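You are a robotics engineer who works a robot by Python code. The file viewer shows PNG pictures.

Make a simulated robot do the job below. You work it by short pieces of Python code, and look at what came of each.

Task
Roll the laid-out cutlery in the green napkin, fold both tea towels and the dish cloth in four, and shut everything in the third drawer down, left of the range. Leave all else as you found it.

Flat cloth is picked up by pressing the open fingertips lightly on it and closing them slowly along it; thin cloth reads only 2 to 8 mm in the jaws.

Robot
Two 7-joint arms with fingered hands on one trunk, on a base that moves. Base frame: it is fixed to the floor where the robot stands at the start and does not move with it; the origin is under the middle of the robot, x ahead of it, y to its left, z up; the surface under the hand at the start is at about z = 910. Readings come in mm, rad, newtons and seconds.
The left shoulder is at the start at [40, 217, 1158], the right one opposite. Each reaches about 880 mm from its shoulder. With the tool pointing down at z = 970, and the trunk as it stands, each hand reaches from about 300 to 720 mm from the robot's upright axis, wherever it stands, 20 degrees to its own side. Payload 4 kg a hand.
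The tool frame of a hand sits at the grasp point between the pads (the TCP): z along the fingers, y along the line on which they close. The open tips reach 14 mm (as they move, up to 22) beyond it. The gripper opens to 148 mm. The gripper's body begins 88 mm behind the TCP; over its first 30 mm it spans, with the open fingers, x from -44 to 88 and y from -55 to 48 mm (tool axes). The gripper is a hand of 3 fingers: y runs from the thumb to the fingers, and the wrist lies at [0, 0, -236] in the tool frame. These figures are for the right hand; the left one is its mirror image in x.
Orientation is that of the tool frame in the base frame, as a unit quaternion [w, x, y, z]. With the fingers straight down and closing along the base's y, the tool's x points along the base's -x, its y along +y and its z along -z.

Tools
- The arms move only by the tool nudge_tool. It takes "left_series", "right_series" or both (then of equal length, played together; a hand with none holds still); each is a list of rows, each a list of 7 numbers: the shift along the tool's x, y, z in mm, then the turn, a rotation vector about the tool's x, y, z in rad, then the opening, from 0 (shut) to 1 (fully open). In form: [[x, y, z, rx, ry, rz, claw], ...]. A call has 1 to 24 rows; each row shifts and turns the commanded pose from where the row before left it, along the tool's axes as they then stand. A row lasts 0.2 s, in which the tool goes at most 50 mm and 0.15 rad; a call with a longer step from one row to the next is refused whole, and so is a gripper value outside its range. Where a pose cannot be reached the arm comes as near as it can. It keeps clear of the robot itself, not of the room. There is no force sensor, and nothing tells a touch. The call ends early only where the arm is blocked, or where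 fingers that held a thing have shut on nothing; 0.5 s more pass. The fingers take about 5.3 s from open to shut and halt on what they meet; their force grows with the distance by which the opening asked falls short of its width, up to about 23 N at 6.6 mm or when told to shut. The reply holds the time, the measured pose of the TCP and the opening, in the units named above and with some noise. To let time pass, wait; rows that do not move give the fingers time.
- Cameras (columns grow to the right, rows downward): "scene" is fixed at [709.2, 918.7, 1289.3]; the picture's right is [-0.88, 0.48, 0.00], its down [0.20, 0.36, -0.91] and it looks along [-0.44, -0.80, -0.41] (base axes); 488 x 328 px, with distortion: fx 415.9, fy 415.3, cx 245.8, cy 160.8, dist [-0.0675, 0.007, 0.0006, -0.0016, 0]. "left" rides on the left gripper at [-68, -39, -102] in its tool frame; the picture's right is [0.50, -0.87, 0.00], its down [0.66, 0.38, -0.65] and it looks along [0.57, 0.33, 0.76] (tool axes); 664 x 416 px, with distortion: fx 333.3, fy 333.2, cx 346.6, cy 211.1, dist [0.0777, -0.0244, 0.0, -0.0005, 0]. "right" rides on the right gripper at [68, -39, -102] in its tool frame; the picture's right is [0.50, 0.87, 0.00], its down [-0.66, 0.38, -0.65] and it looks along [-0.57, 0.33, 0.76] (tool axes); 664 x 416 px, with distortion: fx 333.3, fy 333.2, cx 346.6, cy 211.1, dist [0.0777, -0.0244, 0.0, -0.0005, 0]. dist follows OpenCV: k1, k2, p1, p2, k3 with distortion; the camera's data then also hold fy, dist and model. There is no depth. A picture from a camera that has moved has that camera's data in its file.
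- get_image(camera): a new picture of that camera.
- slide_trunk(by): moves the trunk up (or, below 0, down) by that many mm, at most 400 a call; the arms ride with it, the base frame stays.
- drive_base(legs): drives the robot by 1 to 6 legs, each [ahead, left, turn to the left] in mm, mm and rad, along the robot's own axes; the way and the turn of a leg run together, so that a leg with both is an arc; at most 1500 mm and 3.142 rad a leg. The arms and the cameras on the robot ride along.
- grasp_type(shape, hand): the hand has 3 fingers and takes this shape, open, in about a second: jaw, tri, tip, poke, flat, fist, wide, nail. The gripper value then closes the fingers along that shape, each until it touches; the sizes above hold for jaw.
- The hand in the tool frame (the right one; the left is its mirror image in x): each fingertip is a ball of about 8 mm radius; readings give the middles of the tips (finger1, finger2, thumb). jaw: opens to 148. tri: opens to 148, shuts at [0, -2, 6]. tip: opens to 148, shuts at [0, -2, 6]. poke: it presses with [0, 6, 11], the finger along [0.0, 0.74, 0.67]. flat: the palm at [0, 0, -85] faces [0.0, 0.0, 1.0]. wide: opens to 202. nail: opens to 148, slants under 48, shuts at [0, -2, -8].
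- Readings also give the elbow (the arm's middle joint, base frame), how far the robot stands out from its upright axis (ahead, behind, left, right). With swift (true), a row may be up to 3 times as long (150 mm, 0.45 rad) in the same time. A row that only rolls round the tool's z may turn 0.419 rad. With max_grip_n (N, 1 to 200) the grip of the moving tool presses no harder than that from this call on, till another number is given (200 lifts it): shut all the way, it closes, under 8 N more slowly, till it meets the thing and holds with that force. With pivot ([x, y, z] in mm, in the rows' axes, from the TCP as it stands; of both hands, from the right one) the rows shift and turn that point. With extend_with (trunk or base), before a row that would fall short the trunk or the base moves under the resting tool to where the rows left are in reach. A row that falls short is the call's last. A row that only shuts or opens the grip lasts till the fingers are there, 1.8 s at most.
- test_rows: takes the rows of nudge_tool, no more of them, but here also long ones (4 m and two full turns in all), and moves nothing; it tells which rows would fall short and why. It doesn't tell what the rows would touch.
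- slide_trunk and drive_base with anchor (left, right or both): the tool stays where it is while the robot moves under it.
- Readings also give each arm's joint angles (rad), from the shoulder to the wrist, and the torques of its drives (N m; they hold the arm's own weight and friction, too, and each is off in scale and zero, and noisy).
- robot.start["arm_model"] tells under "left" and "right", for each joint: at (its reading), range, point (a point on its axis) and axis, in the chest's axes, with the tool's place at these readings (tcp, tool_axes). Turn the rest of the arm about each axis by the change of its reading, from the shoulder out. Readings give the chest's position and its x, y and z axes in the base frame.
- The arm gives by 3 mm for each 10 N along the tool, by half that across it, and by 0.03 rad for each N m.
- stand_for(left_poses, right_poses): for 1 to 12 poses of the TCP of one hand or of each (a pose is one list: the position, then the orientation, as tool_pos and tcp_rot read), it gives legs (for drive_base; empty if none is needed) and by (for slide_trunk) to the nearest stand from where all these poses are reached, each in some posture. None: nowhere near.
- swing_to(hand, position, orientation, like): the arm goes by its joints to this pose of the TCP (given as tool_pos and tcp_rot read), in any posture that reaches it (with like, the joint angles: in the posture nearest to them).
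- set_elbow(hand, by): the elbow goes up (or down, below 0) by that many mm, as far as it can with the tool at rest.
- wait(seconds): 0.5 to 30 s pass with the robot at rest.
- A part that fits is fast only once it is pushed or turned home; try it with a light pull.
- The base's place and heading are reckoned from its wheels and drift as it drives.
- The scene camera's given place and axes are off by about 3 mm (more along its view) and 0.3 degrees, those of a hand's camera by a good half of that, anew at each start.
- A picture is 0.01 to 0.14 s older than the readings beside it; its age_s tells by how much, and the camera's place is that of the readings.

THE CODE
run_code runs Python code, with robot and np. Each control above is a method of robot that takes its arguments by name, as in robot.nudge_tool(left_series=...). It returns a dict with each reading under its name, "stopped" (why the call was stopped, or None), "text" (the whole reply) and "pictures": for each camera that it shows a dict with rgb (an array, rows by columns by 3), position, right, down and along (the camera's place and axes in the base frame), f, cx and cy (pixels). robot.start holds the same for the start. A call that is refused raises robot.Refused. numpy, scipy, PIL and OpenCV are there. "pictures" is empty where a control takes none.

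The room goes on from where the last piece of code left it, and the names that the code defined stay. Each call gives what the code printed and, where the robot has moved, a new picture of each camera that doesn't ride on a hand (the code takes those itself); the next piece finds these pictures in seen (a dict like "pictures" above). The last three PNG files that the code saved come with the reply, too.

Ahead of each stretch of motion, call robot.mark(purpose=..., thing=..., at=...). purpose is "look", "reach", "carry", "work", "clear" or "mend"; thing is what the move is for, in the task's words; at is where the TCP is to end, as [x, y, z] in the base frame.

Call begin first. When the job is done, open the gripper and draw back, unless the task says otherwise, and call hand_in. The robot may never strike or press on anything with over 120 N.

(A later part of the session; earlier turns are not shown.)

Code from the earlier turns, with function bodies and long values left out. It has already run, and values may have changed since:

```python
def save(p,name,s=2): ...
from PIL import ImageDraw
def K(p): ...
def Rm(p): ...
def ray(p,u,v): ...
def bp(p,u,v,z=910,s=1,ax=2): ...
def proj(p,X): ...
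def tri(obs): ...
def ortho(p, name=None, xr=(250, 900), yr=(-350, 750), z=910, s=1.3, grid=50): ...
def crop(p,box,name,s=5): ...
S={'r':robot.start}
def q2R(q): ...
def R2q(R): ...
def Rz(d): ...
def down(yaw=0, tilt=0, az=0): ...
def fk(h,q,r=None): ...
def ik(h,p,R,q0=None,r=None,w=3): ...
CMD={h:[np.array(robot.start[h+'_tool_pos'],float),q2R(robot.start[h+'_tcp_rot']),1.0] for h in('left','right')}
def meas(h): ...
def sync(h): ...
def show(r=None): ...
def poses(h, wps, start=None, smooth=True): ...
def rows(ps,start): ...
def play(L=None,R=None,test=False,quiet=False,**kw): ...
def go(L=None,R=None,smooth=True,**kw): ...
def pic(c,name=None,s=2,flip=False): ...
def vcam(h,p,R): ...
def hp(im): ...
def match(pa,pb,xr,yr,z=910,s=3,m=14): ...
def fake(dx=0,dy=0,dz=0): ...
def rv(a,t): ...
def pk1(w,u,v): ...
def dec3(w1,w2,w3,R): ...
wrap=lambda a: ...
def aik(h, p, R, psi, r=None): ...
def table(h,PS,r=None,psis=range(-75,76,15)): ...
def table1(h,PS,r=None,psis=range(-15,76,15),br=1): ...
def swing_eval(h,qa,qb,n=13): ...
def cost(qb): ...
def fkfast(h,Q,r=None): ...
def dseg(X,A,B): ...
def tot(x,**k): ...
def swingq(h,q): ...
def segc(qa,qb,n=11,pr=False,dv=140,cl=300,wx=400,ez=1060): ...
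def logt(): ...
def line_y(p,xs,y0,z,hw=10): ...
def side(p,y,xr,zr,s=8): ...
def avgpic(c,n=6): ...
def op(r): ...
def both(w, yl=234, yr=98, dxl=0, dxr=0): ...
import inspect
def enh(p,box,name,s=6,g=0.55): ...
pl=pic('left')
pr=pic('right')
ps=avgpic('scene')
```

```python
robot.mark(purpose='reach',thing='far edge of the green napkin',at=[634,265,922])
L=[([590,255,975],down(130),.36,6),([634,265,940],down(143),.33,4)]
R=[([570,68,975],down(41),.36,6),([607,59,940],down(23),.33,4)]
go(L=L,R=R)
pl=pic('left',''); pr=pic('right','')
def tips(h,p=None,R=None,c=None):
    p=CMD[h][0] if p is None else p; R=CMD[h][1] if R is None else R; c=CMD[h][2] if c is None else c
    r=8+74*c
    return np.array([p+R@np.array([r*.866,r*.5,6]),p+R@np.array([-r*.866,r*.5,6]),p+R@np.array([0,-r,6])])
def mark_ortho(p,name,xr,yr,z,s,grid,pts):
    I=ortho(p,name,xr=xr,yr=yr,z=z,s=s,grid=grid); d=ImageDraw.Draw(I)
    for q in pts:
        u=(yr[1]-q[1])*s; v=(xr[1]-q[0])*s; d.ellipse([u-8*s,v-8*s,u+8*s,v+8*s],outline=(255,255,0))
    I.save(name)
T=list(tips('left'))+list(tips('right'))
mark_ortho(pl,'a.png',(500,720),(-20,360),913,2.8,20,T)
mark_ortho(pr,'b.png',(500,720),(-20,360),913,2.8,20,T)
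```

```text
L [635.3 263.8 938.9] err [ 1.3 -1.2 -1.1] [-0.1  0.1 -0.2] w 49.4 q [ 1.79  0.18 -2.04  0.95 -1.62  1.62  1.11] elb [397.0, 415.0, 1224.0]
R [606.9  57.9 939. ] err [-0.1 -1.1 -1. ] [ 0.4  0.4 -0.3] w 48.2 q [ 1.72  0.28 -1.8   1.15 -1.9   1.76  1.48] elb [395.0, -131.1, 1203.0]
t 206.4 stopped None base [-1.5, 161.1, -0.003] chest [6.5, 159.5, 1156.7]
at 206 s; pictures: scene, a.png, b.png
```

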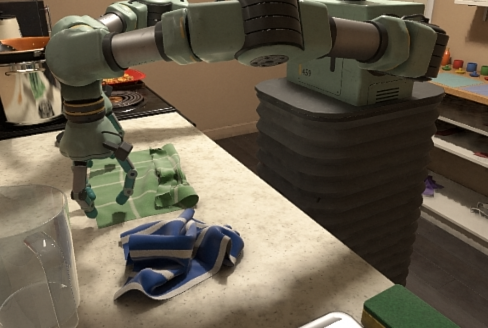

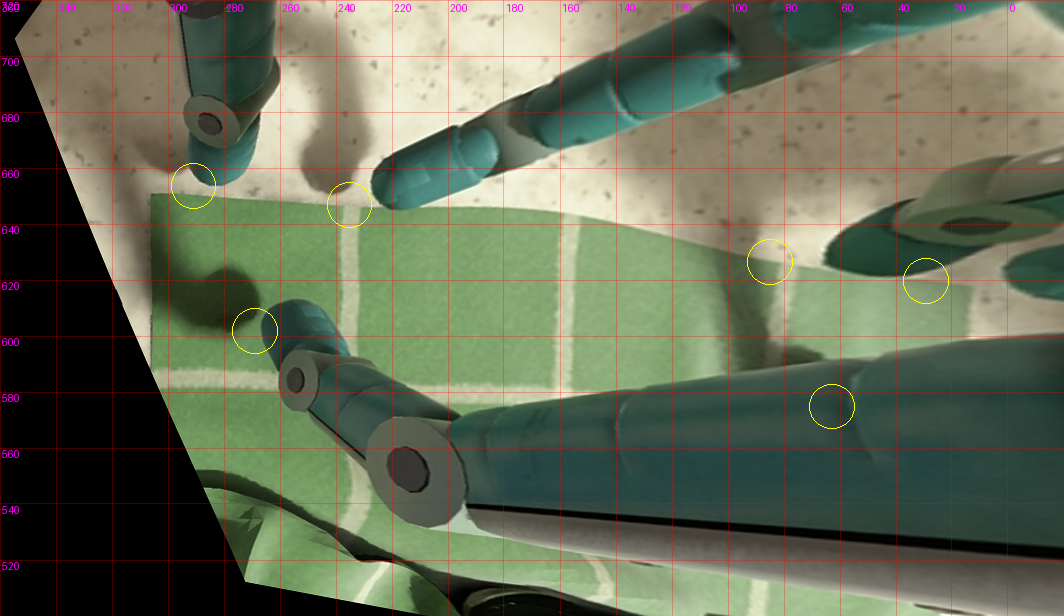

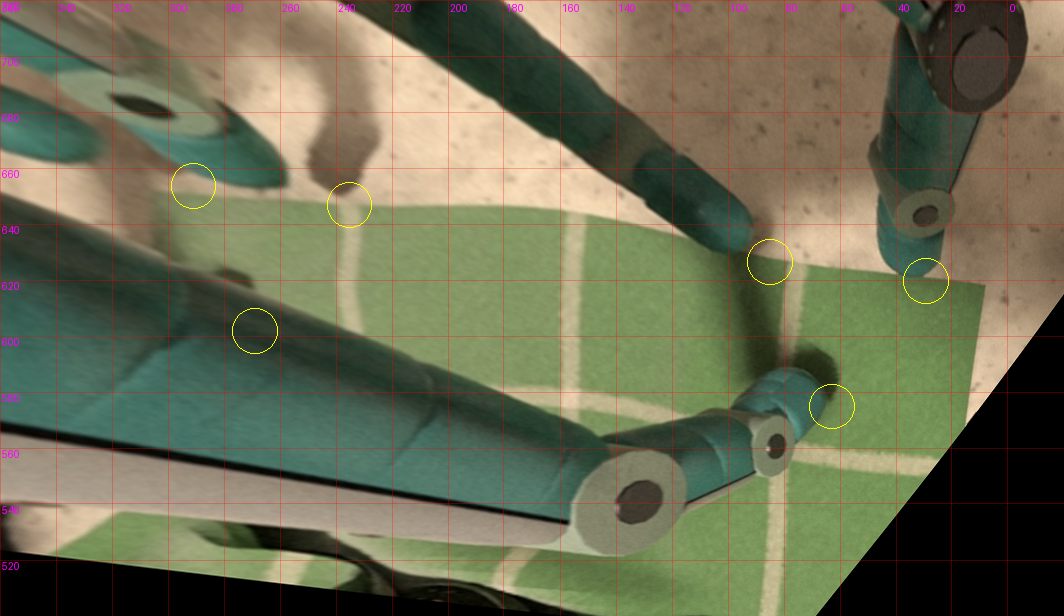

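```python
go(L=[([636,265,922.8],None,None,2)],R=[([612,59,922.6],None,None,2)],quiet=True)
robot.mark(purpose='work',thing='far edge of the green napkin',at=[636,265,922])
cl=list(np.arange(.30,.02,-.03))+[0]
go(L=[(None,None,c,1) for c in cl],R=[(None,None,c,1) for c in cl],max_grip_n=10)
pl=pic('left'); pr=pic('right')
```

```text
L [637.  264.3 923.4] err [ 1.  -0.7  0.6] [-0.  -0.1 -0.3] w 11.5 q [ 1.76  0.17 -2.04  0.94 -1.63  1.6   1.12] elb [400.0, 413.0, 1213.0]
R [611.2  58.3 923.4] err [-0.8 -0.7  0.8] [ 0.3  0.3 -0.2] w 10.3 q [ 1.69  0.27 -1.8   1.12 -1.91  1.73  1.47] elb [398.0, -126.0, 1193.0]
t 212.1 stopped None base [-1.5, 161.1, -0.003] chest [5.3, 159.5, 1156.7]
at 213 s; pictures: scene, left.png, right.png
```

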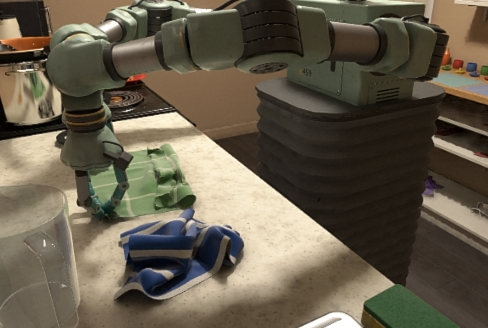

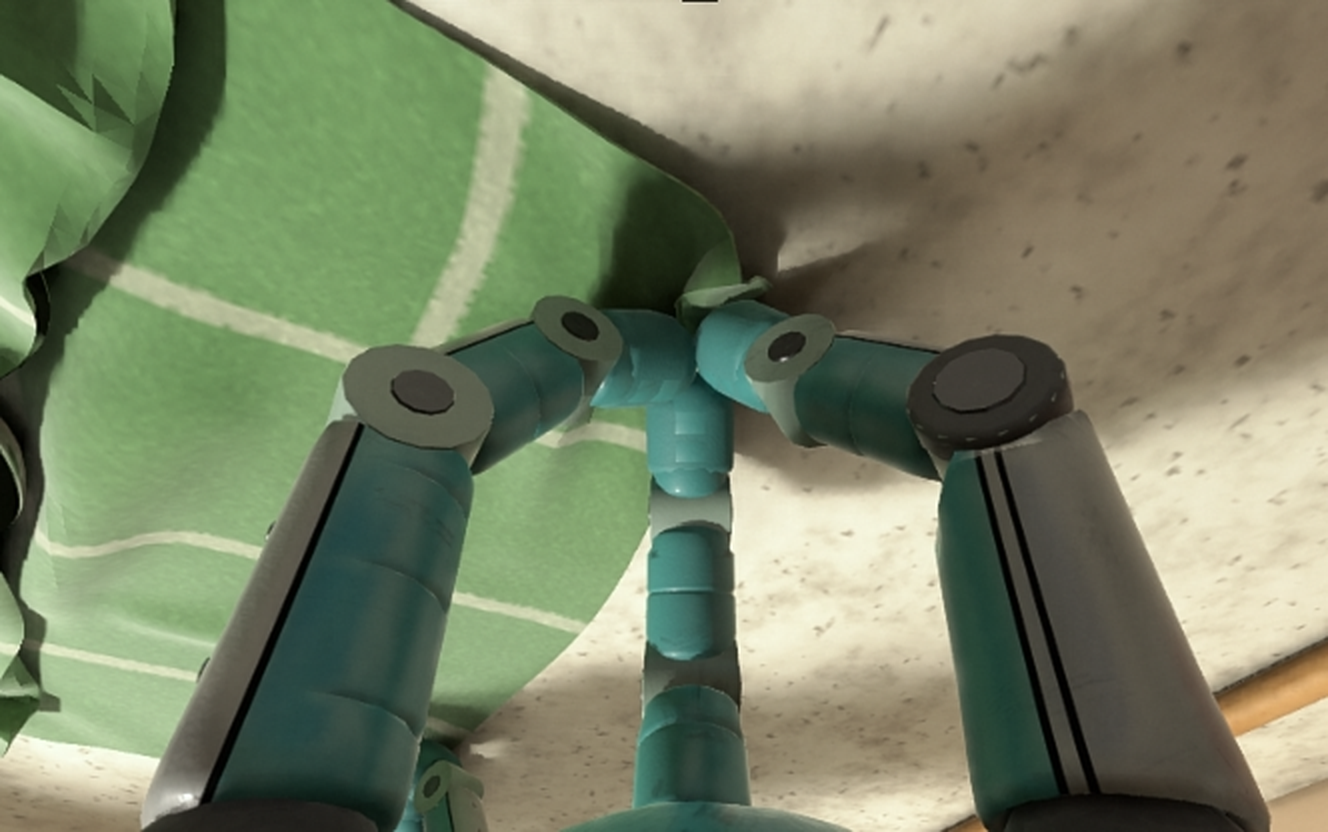

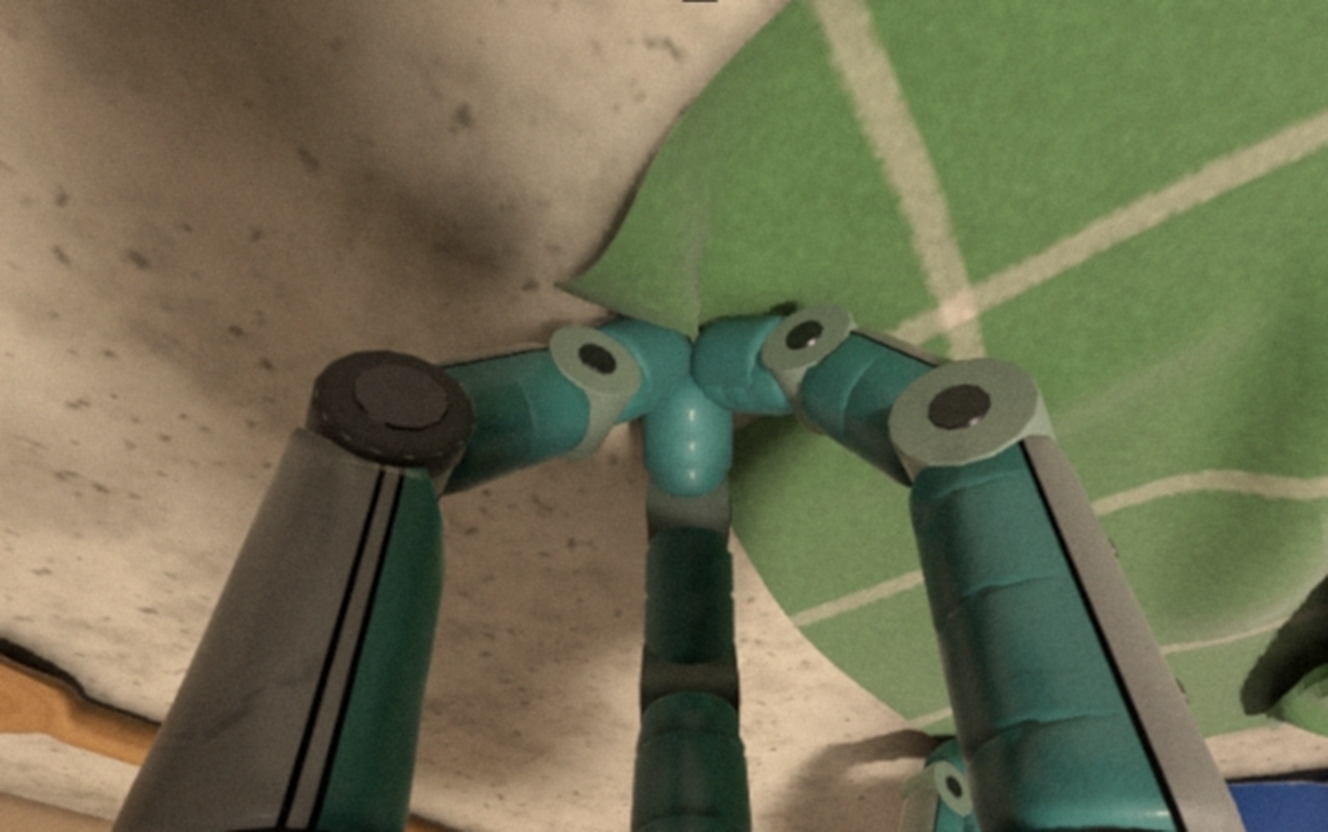

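```python
robot.mark(purpose='work',thing='far edge of the green napkin',at=[600,268,985])
go(L=[([633,265,938],None,None,2),([605,268,978],None,None,3)],R=[([609,59,938],None,None,2),([580,62,978],None,None,3)])
pl=pic('left'); pr=pic('right'); p=pic('scene',''); enh(p,(50,100,240,240),'c.png',7,0.8)
```

```text
L [605.5 267.6 977.3] err [ 0.5 -0.4 -0.7] [-0.1  0.  -0.3] w 10.3 q [ 1.89  0.26 -2.02  1.16 -1.63  1.64  1.22] elb [385.0, 443.0, 1258.0]
R [579.9  61.1 977.8] err [-0.1 -0.9 -0.2] [ 0.3  0.3 -0.3] w 9.1 q [ 1.79  0.33 -1.78  1.3  -1.89  1.81  1.55] elb [387.0, -147.0, 1230.0]
t 215.3 stopped None base [-1.5, 161.1, -0.003] chest [5.6, 159.6, 1156.7]
at 216 s; pictures: scene, left.png, right.png, c.png
```

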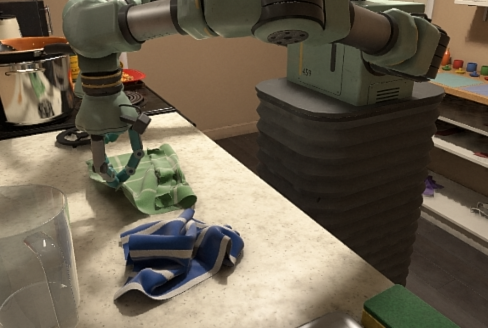

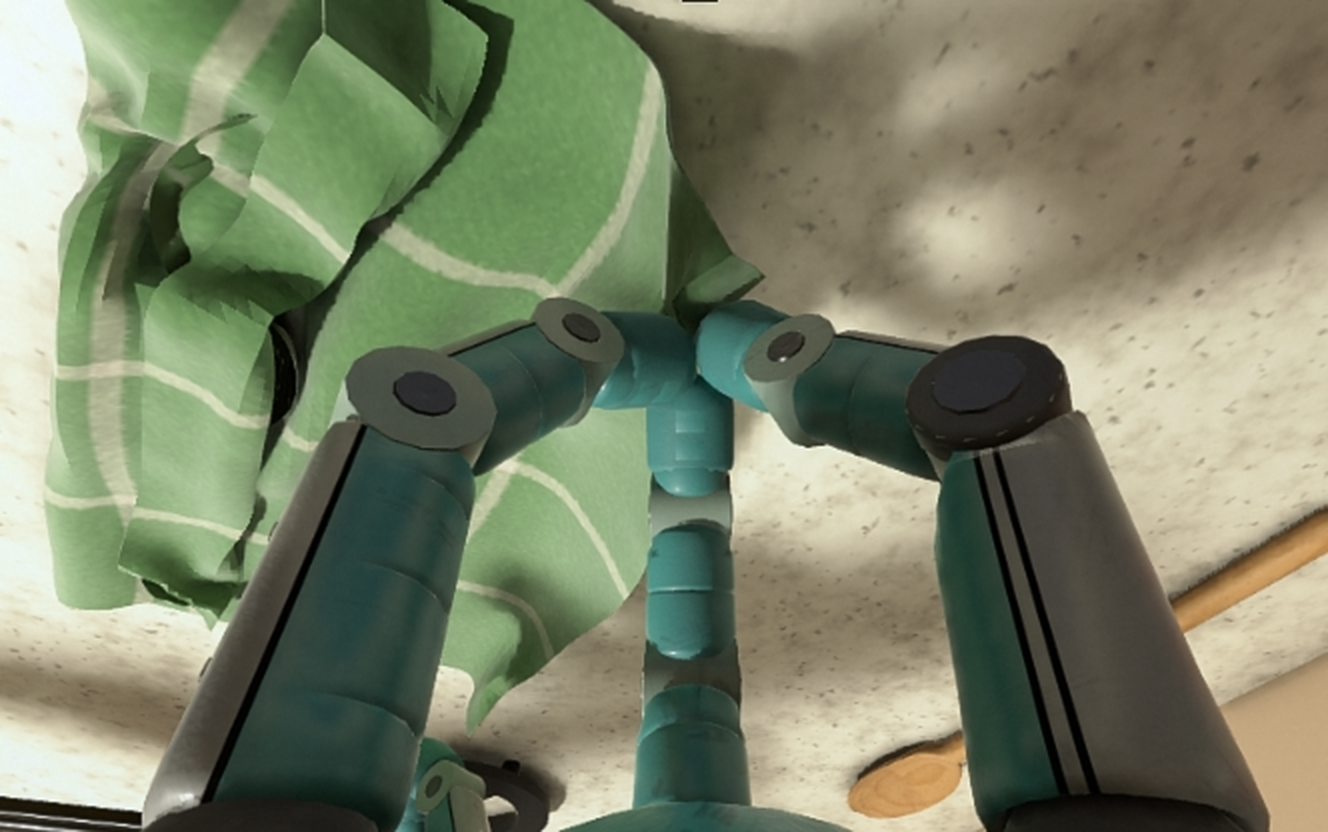

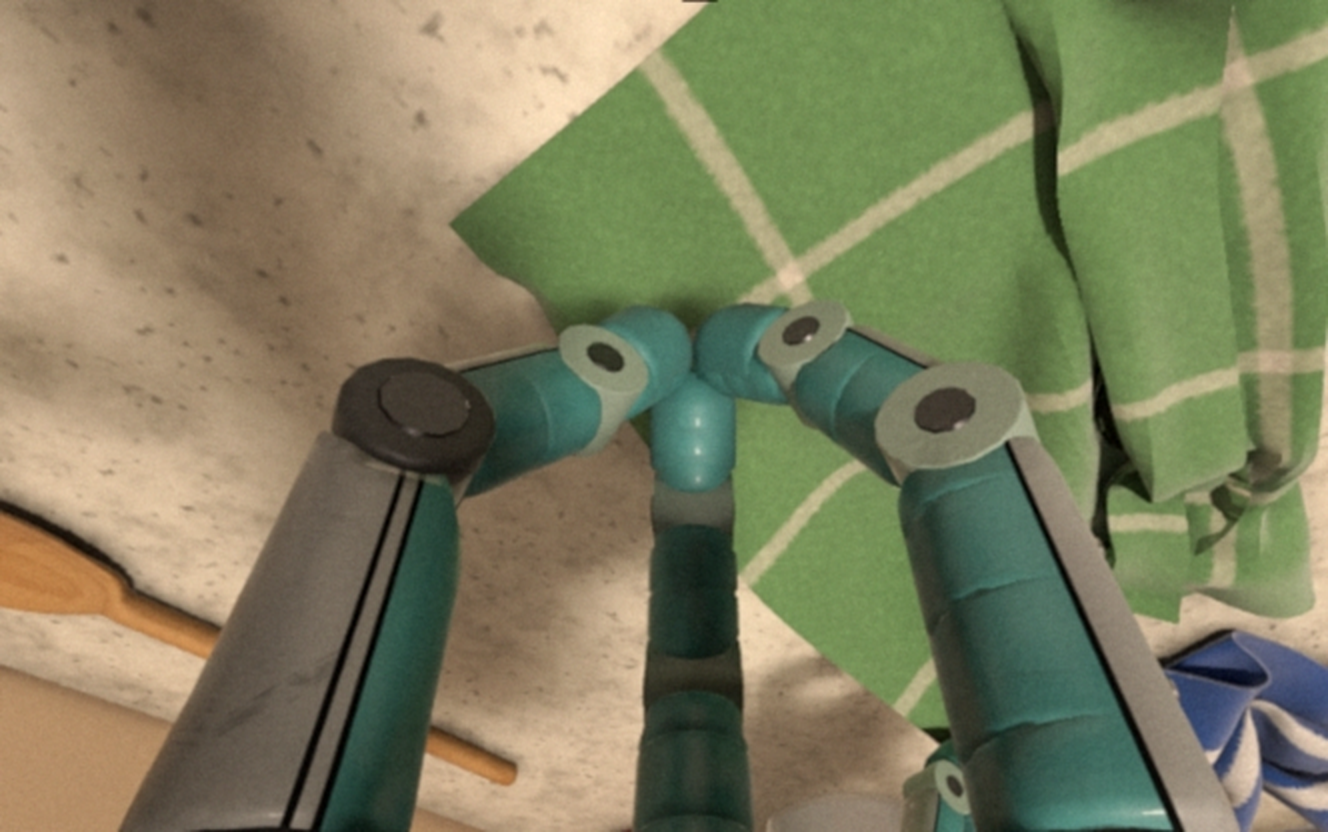

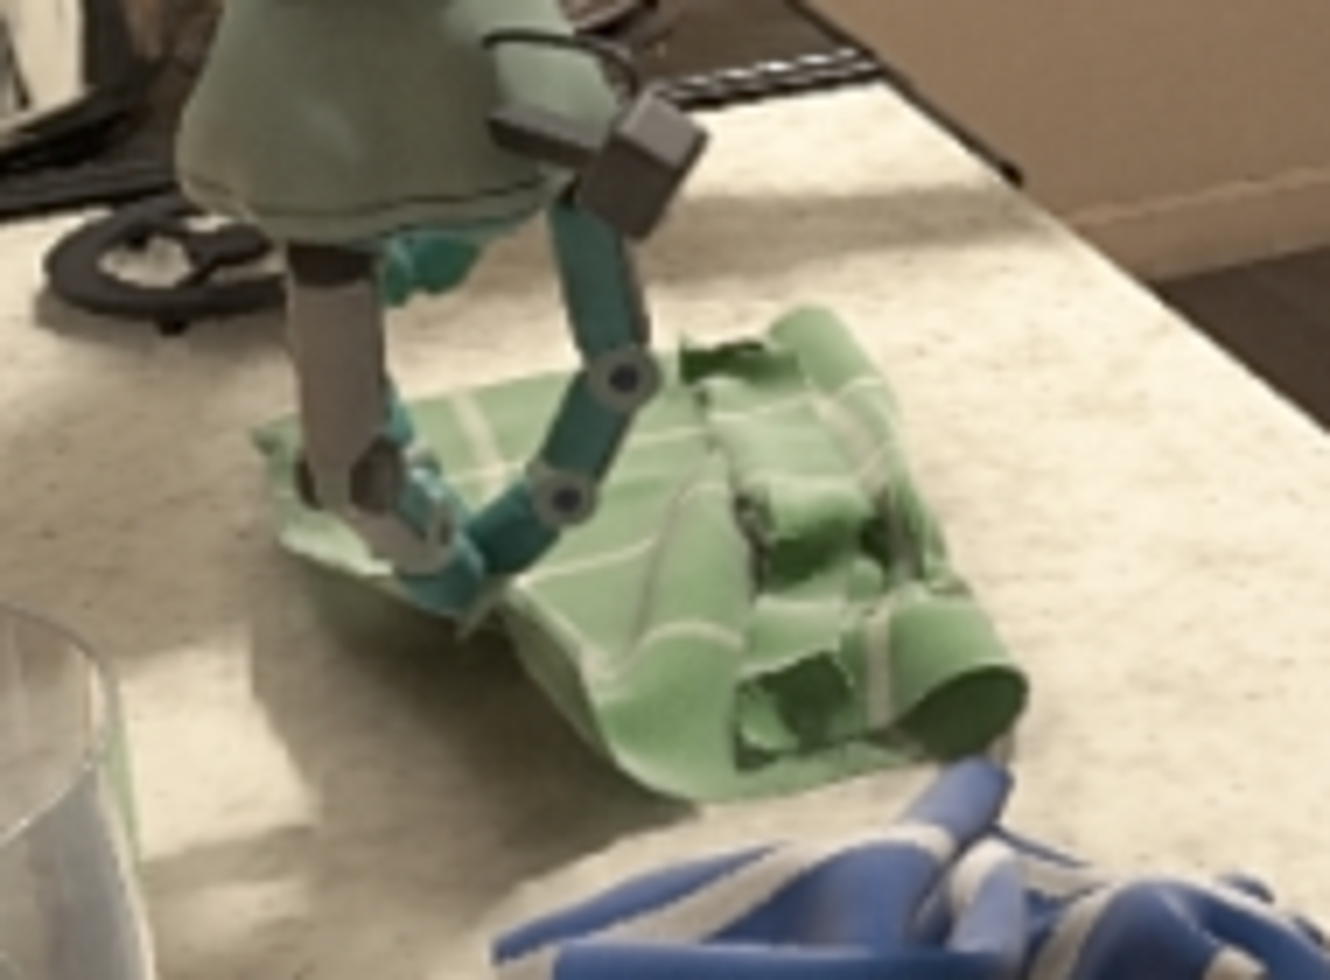

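```python
print(S['r']['right_fingertips'],S['r']['left_fingertips'])
ortho(pr,'a.png',xr=(420,680),yr=(-20,300),z=913,s=3,grid=20)
ortho(pl,'b.png',xr=(420,680),yr=(-20,300),z=913,s=3,grid=20)
print(tri([(pr,452,228,2),(pl,470,733,2)]))
print(tri([(pr,745,587,2),(pl,628,597,2)]))
```

```text
[[5.8, 3.1, 2.9], [-5.1, 1.3, 2.5], [0.3, -9.3, 3.7]] [[-5.7, 5.4, 3.9], [6.0, 3.6, 3.1], [0.4, -9.0, 4.4]]
(array([605.98,  18.77, 941.96]), [5.2, 5.2])
(array([629.59, 156.29, 948.97]), [0.6, 0.6])
at 216 s; pictures: a.png, b.png
```

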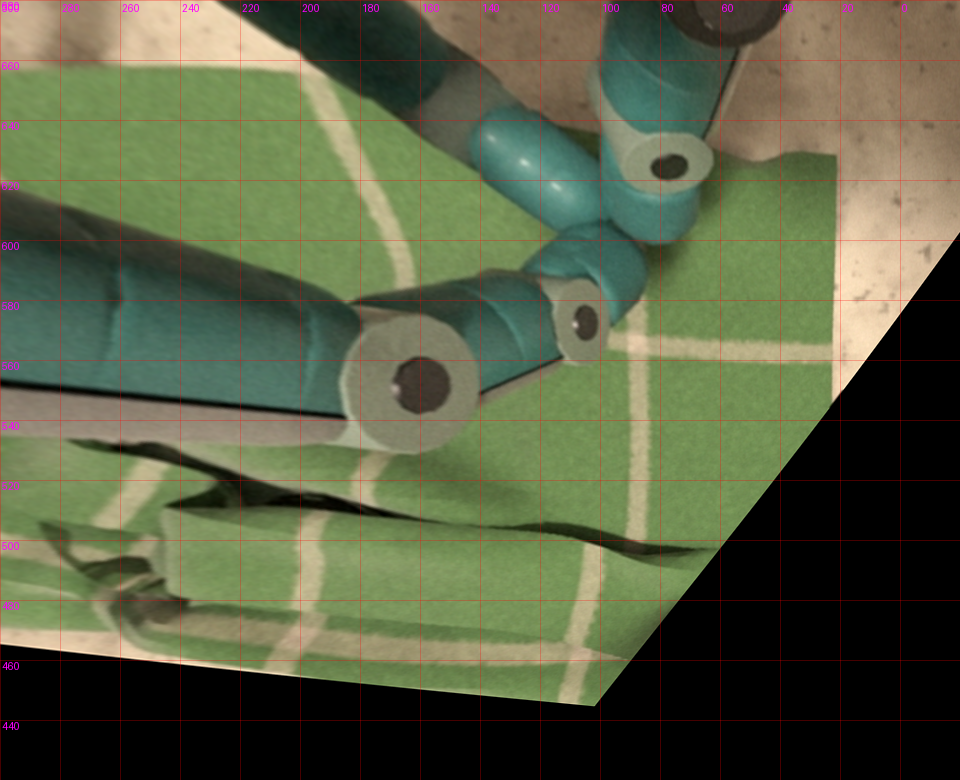

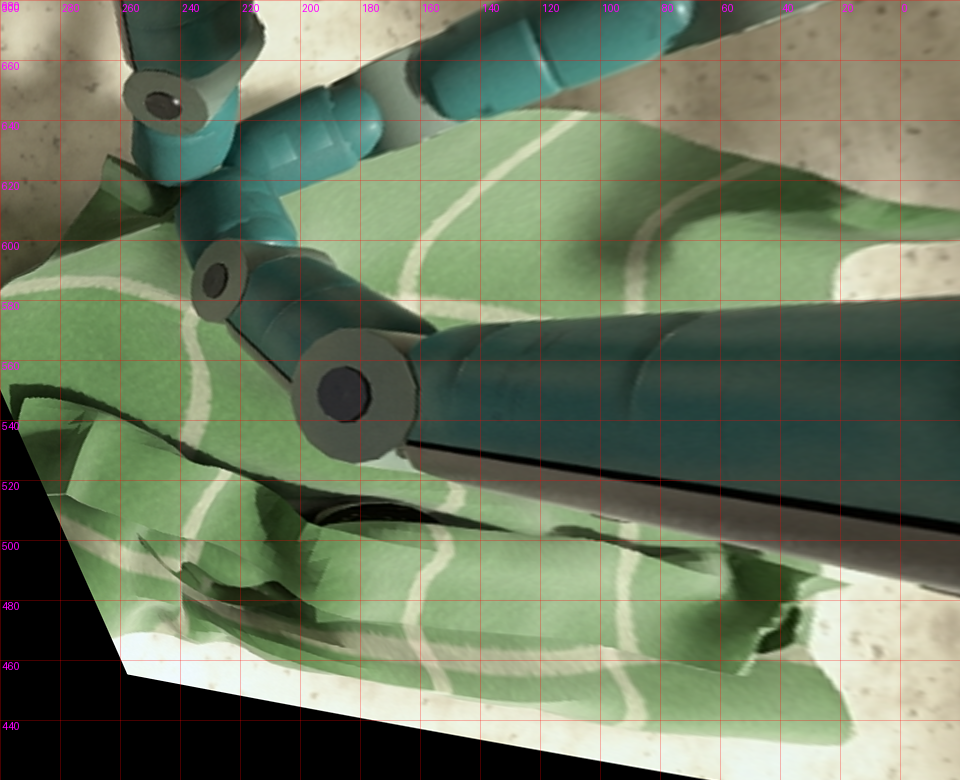

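```python
print(bp(pl,549,656,88,2,ax=1).round(0), bp(pl,515,682,55,2,ax=1).round(0), bp(pl,470,733,22,2,ax=1).round(0))
print(tri([(pr,452,228,2),(p,50+255/7,100+435/7,1)]))
for z in (915,925,935,945): print(z,bp(pr,452,228,z,2).round(0),bp(pr,535,290,z,2).round(0),bp(pr,635,420,z,2).round(0))
enh(pl,(190,280,340,390),'a.png',8,0.8)
```

```text
[618.  88. 936.] [612.  55. 931.] [601.  22. 941.]
(array([621.71,  23.89, 913.19]), [6.1, 6.1])
915 [627.  22. 915.] [624.  48. 915.] [633. 100. 915.]
925 [622.  21. 925.] [618.  45. 925.] [627.  94. 925.]
935 [616.  19. 935.] [613.  42. 935.] [620.  88. 935.]
945 [610.  18. 945.] [607.  39. 945.] [614.  82. 945.]
at 216 s; pictures: a.png
```

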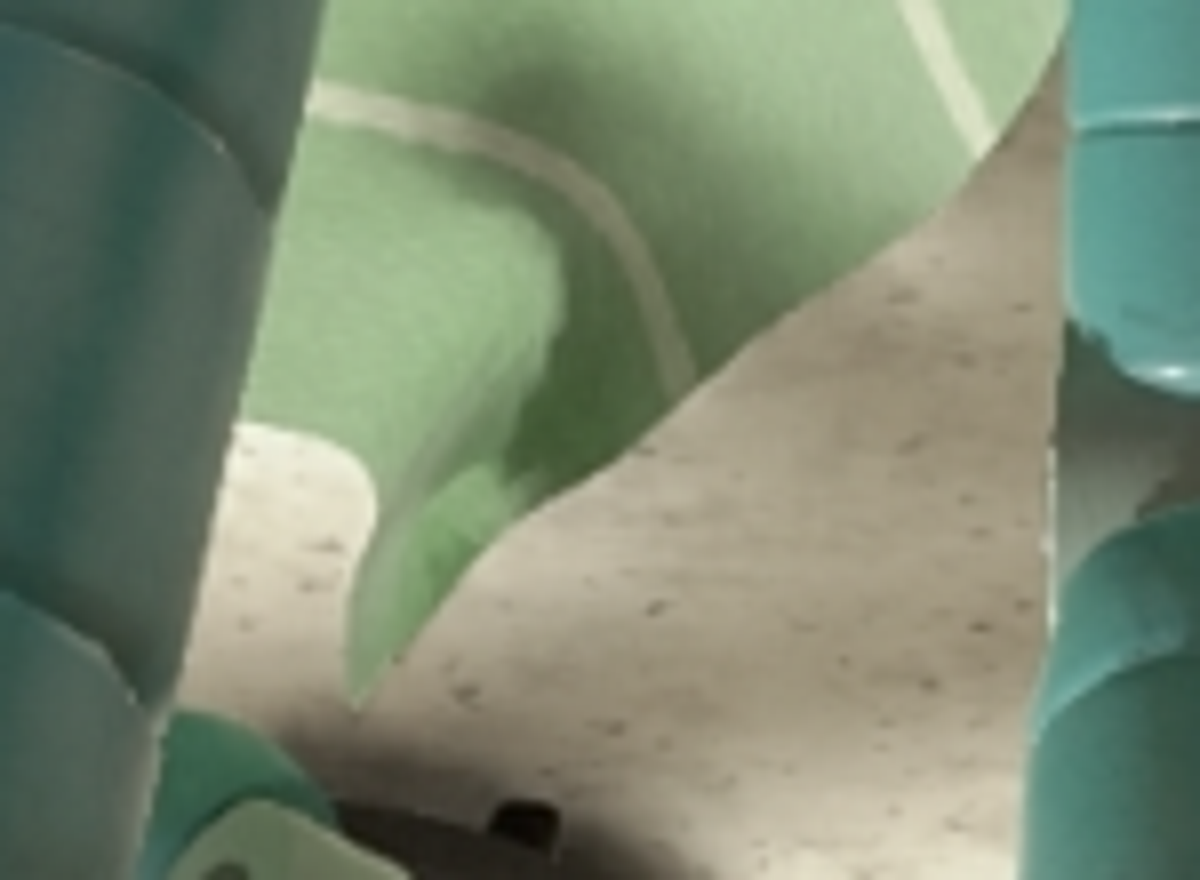

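```python
pl=pic('left'); pr=pic('right'); p=pic('scene',''); enh(p,(50,100,240,240),'c.png',7,0.8)
r=robot.get_image(camera='left'); print(r['text'][:900])
```

```text
taken
at 216 s; pictures: left.png, right.png, c.png
```

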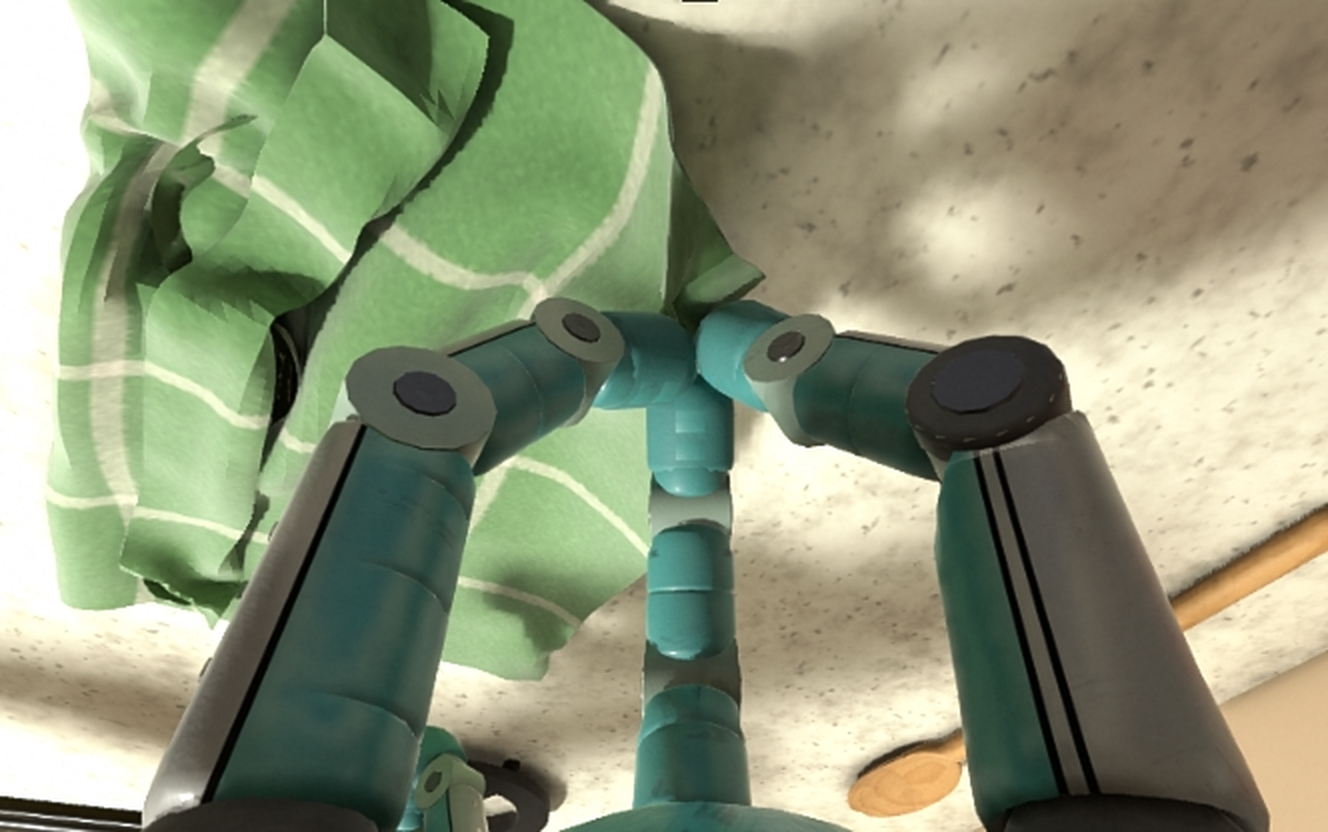

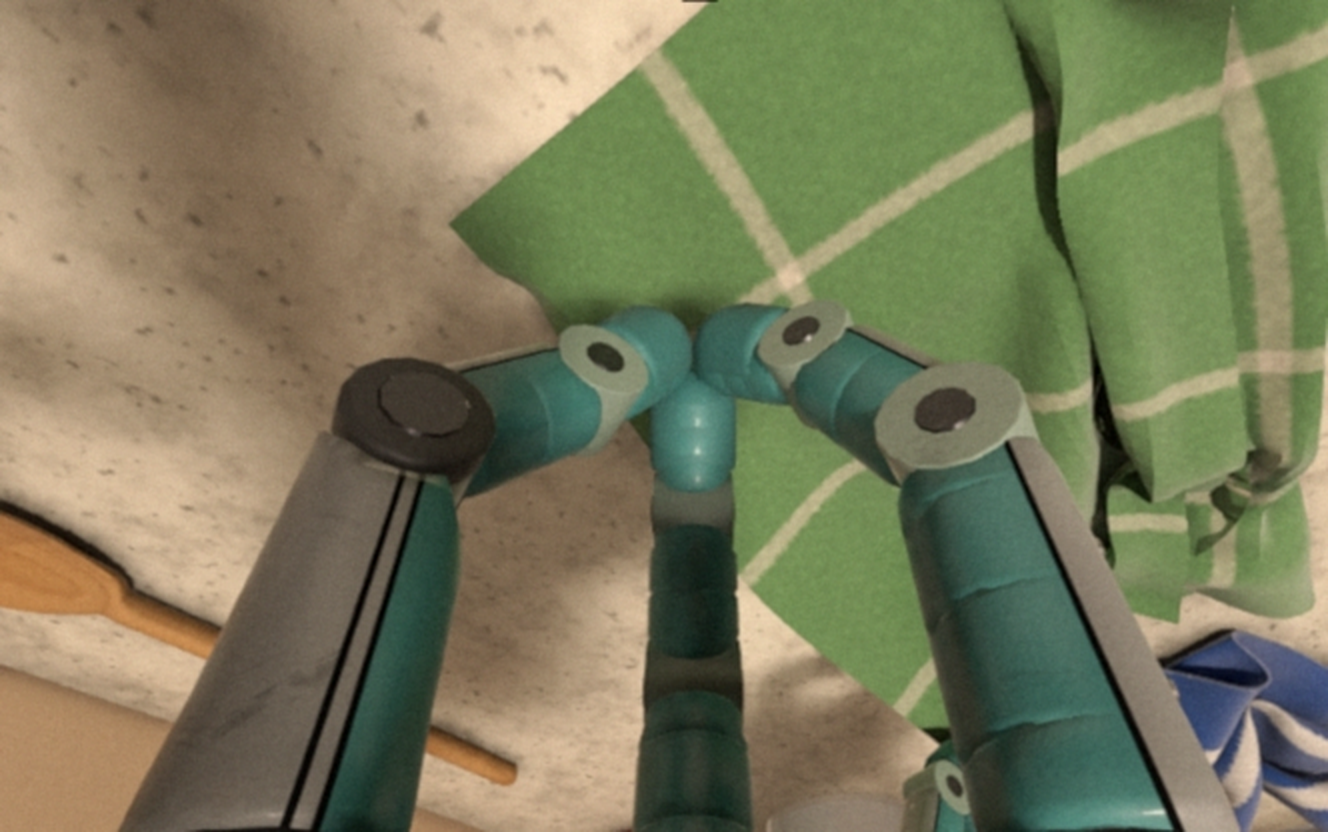

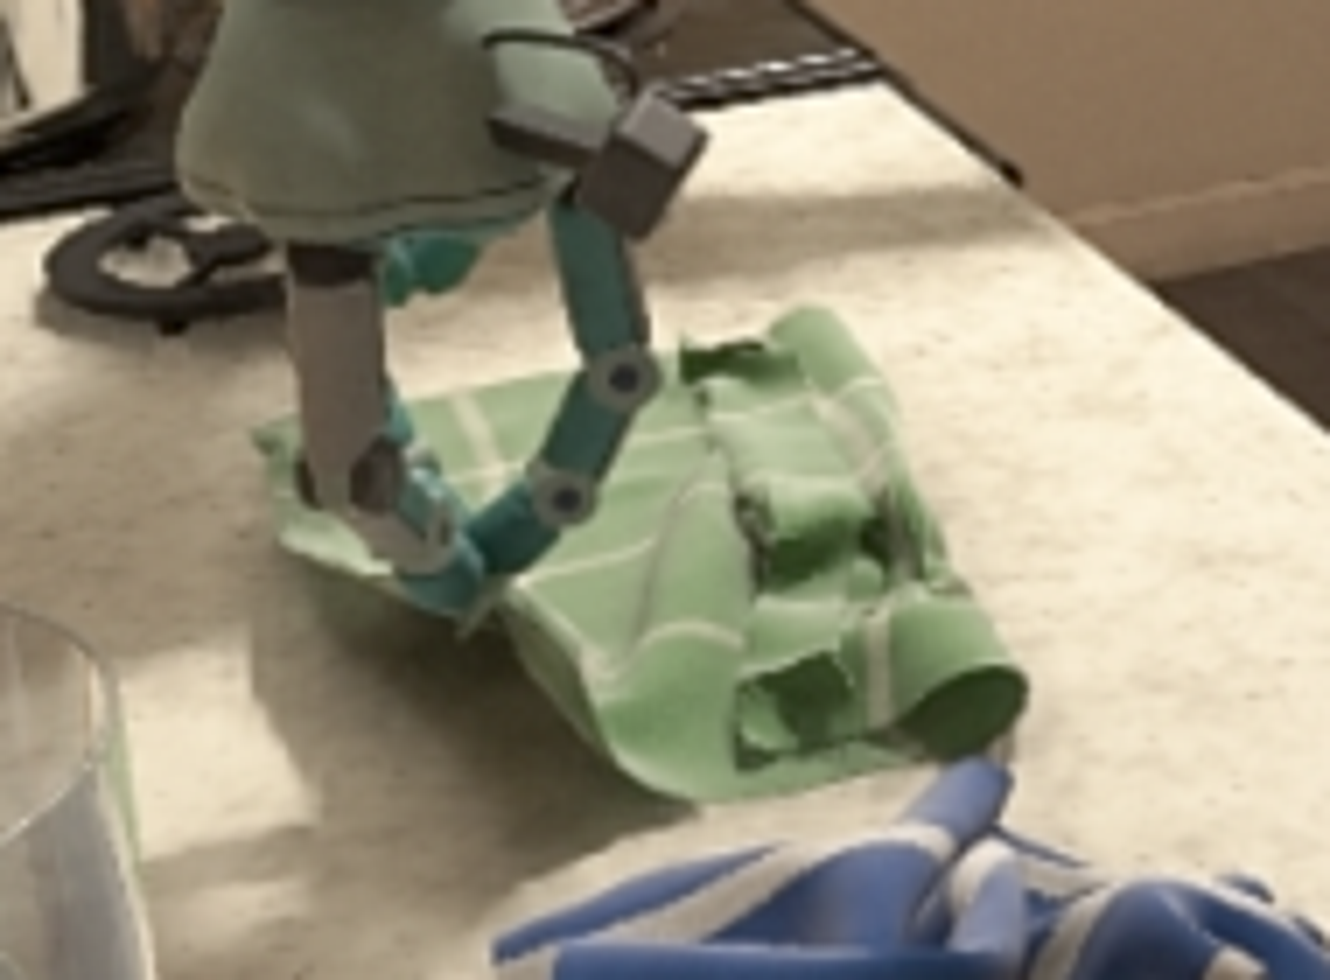

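```python
robot.mark(purpose='mend',thing='far edge of the green napkin',at=[603,64,921])
go(R=[([598,64,950],down(27),.36,6),([604,64,935],None,.42,2),([604,64,921.5],None,.42,2)],quiet=True,max_grip_n=18)
cl=list(np.arange(.39,.02,-.03))+[0]
go(R=[([604-.6*74*(.42-c),64,921.5],None,c,1) for c in cl],L=[(None,None,0,len(cl))],max_grip_n=18)
print(S['r']['right_fingertips'],S['r']['left_fingertips'])
pl=pic('left'); pr=pic('right')
```

```text
L [605.3 267.5 977.1] err [ 0.3 -0.5 -0.9] [-0.1  0.  -0.3] w 8.6 q [ 1.89  0.26 -2.02  1.16 -1.63  1.64  1.21] elb [385.0, 443.0, 1258.0]
R [584.4  63.  923. ] err [-0.95 -1.    1.5 ] [ 0.2  0.3 -0.7] w 17.0 q [ 1.7   0.32 -1.79  1.29 -1.92  1.72  1.53] elb [393.0, -144.0, 1196.0]
t 221.7 stopped None base [-1.5, 161.1, -0.003] chest [5.5, 159.6, 1156.7]
[[4.8, 3.6, 1.3], [-5.5, 4.0, 0.7], [-0.6, -10.1, 3.5]] [[-4.6, 5.2, 3.4], [6.0, 3.6, 3.1], [0.4, -9.0, 4.4]]
at 222 s; pictures: scene, left.png, right.png
```

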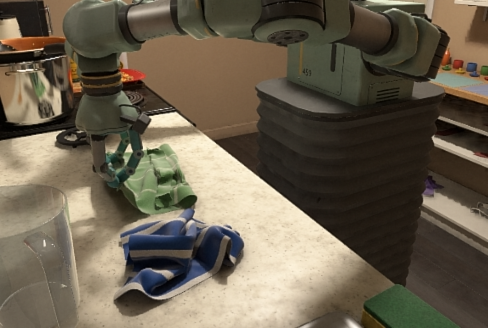

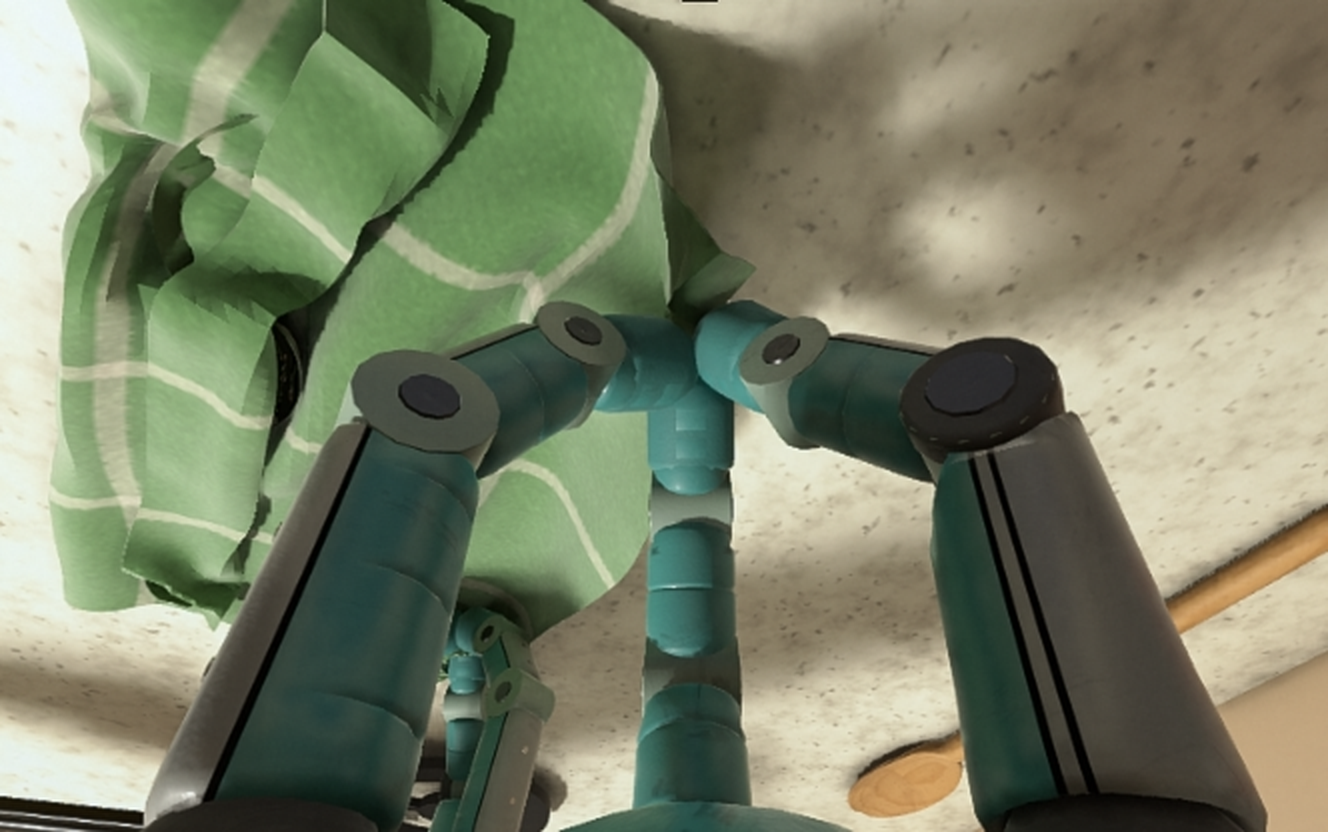

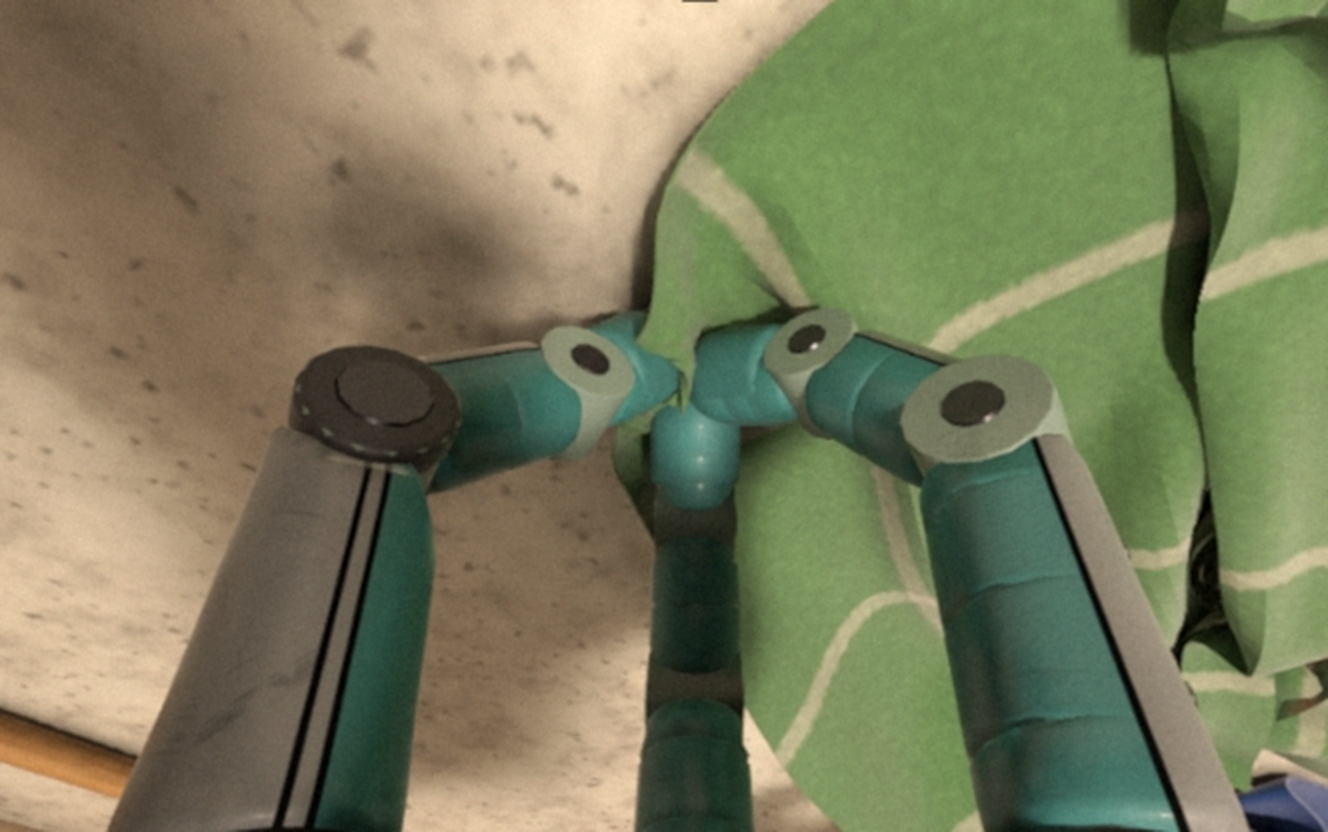

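```python
robot.mark(purpose='work',thing='green napkin round the cutlery',at=[440,275,950])
L=[([600,268,985],None,None,2),([565,269,1012],down(143,5,0),None,2),([520,271,1020],down(143,12,0),None,2),([475,273,995],down(143,20,0),None,2),([442,275,952],down(143,27,0),None,3)]
R=[([575,64,960],None,None,2),([540,67,995],down(27,5,0),None,2),([497,70,1003],down(27,12,0),None,2),([455,74,982],down(27,20,0),None,2),([424,77,948],down(27,27,0),None,3)]
go(L=L,R=R,test=True)
go(L=L,R=R)
robot.wait(seconds=0.5) if False else None
p=pic('scene',''); pl=pic('left'); pr=pic('right');  enh(p,(80,100,260,240),'c.png',7,0.8)
```

```text
left rows 11 max step 26.0 0.07
right rows 11 max step 25.2 0.07
every row is in reach
left fingertips at the last pose, as now bent (base frame): [[438.0, 274.0, 945.0], [447.0, 268.0, 950.0], [450.0, 282.0, 950.0]]
right fingertips at the last pose, as now bent (base frame): [[419.0, 78.0, 944.0], [428.0, 83.0, 949.0], [429.0, 68.0, 947.0]]
L [443.3 274.4 951.5] err [ 1.3 -0.6 -0.5] [-0.2  0.3  0.2] w 8.6 q [ 2.01  0.49 -2.07  2.36 -2.39  1.47  2.45] elb [348.0, 525.0, 1287.0]
R [424.2  76.2 948.3] err [ 0.2 -0.8  0.3] [ 0.4  0.4 -0.3] w 14.4 q [ 1.82  0.45 -1.83  2.39 -2.52  1.78  2.54] elb [373.0, -188.0, 1233.0]
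t 225.5 stopped None base [-1.5, 161.1, -0.003] chest [4.3, 159.8, 1156.2]
at 227 s; pictures: scene, left.png, right.png, c.png
```

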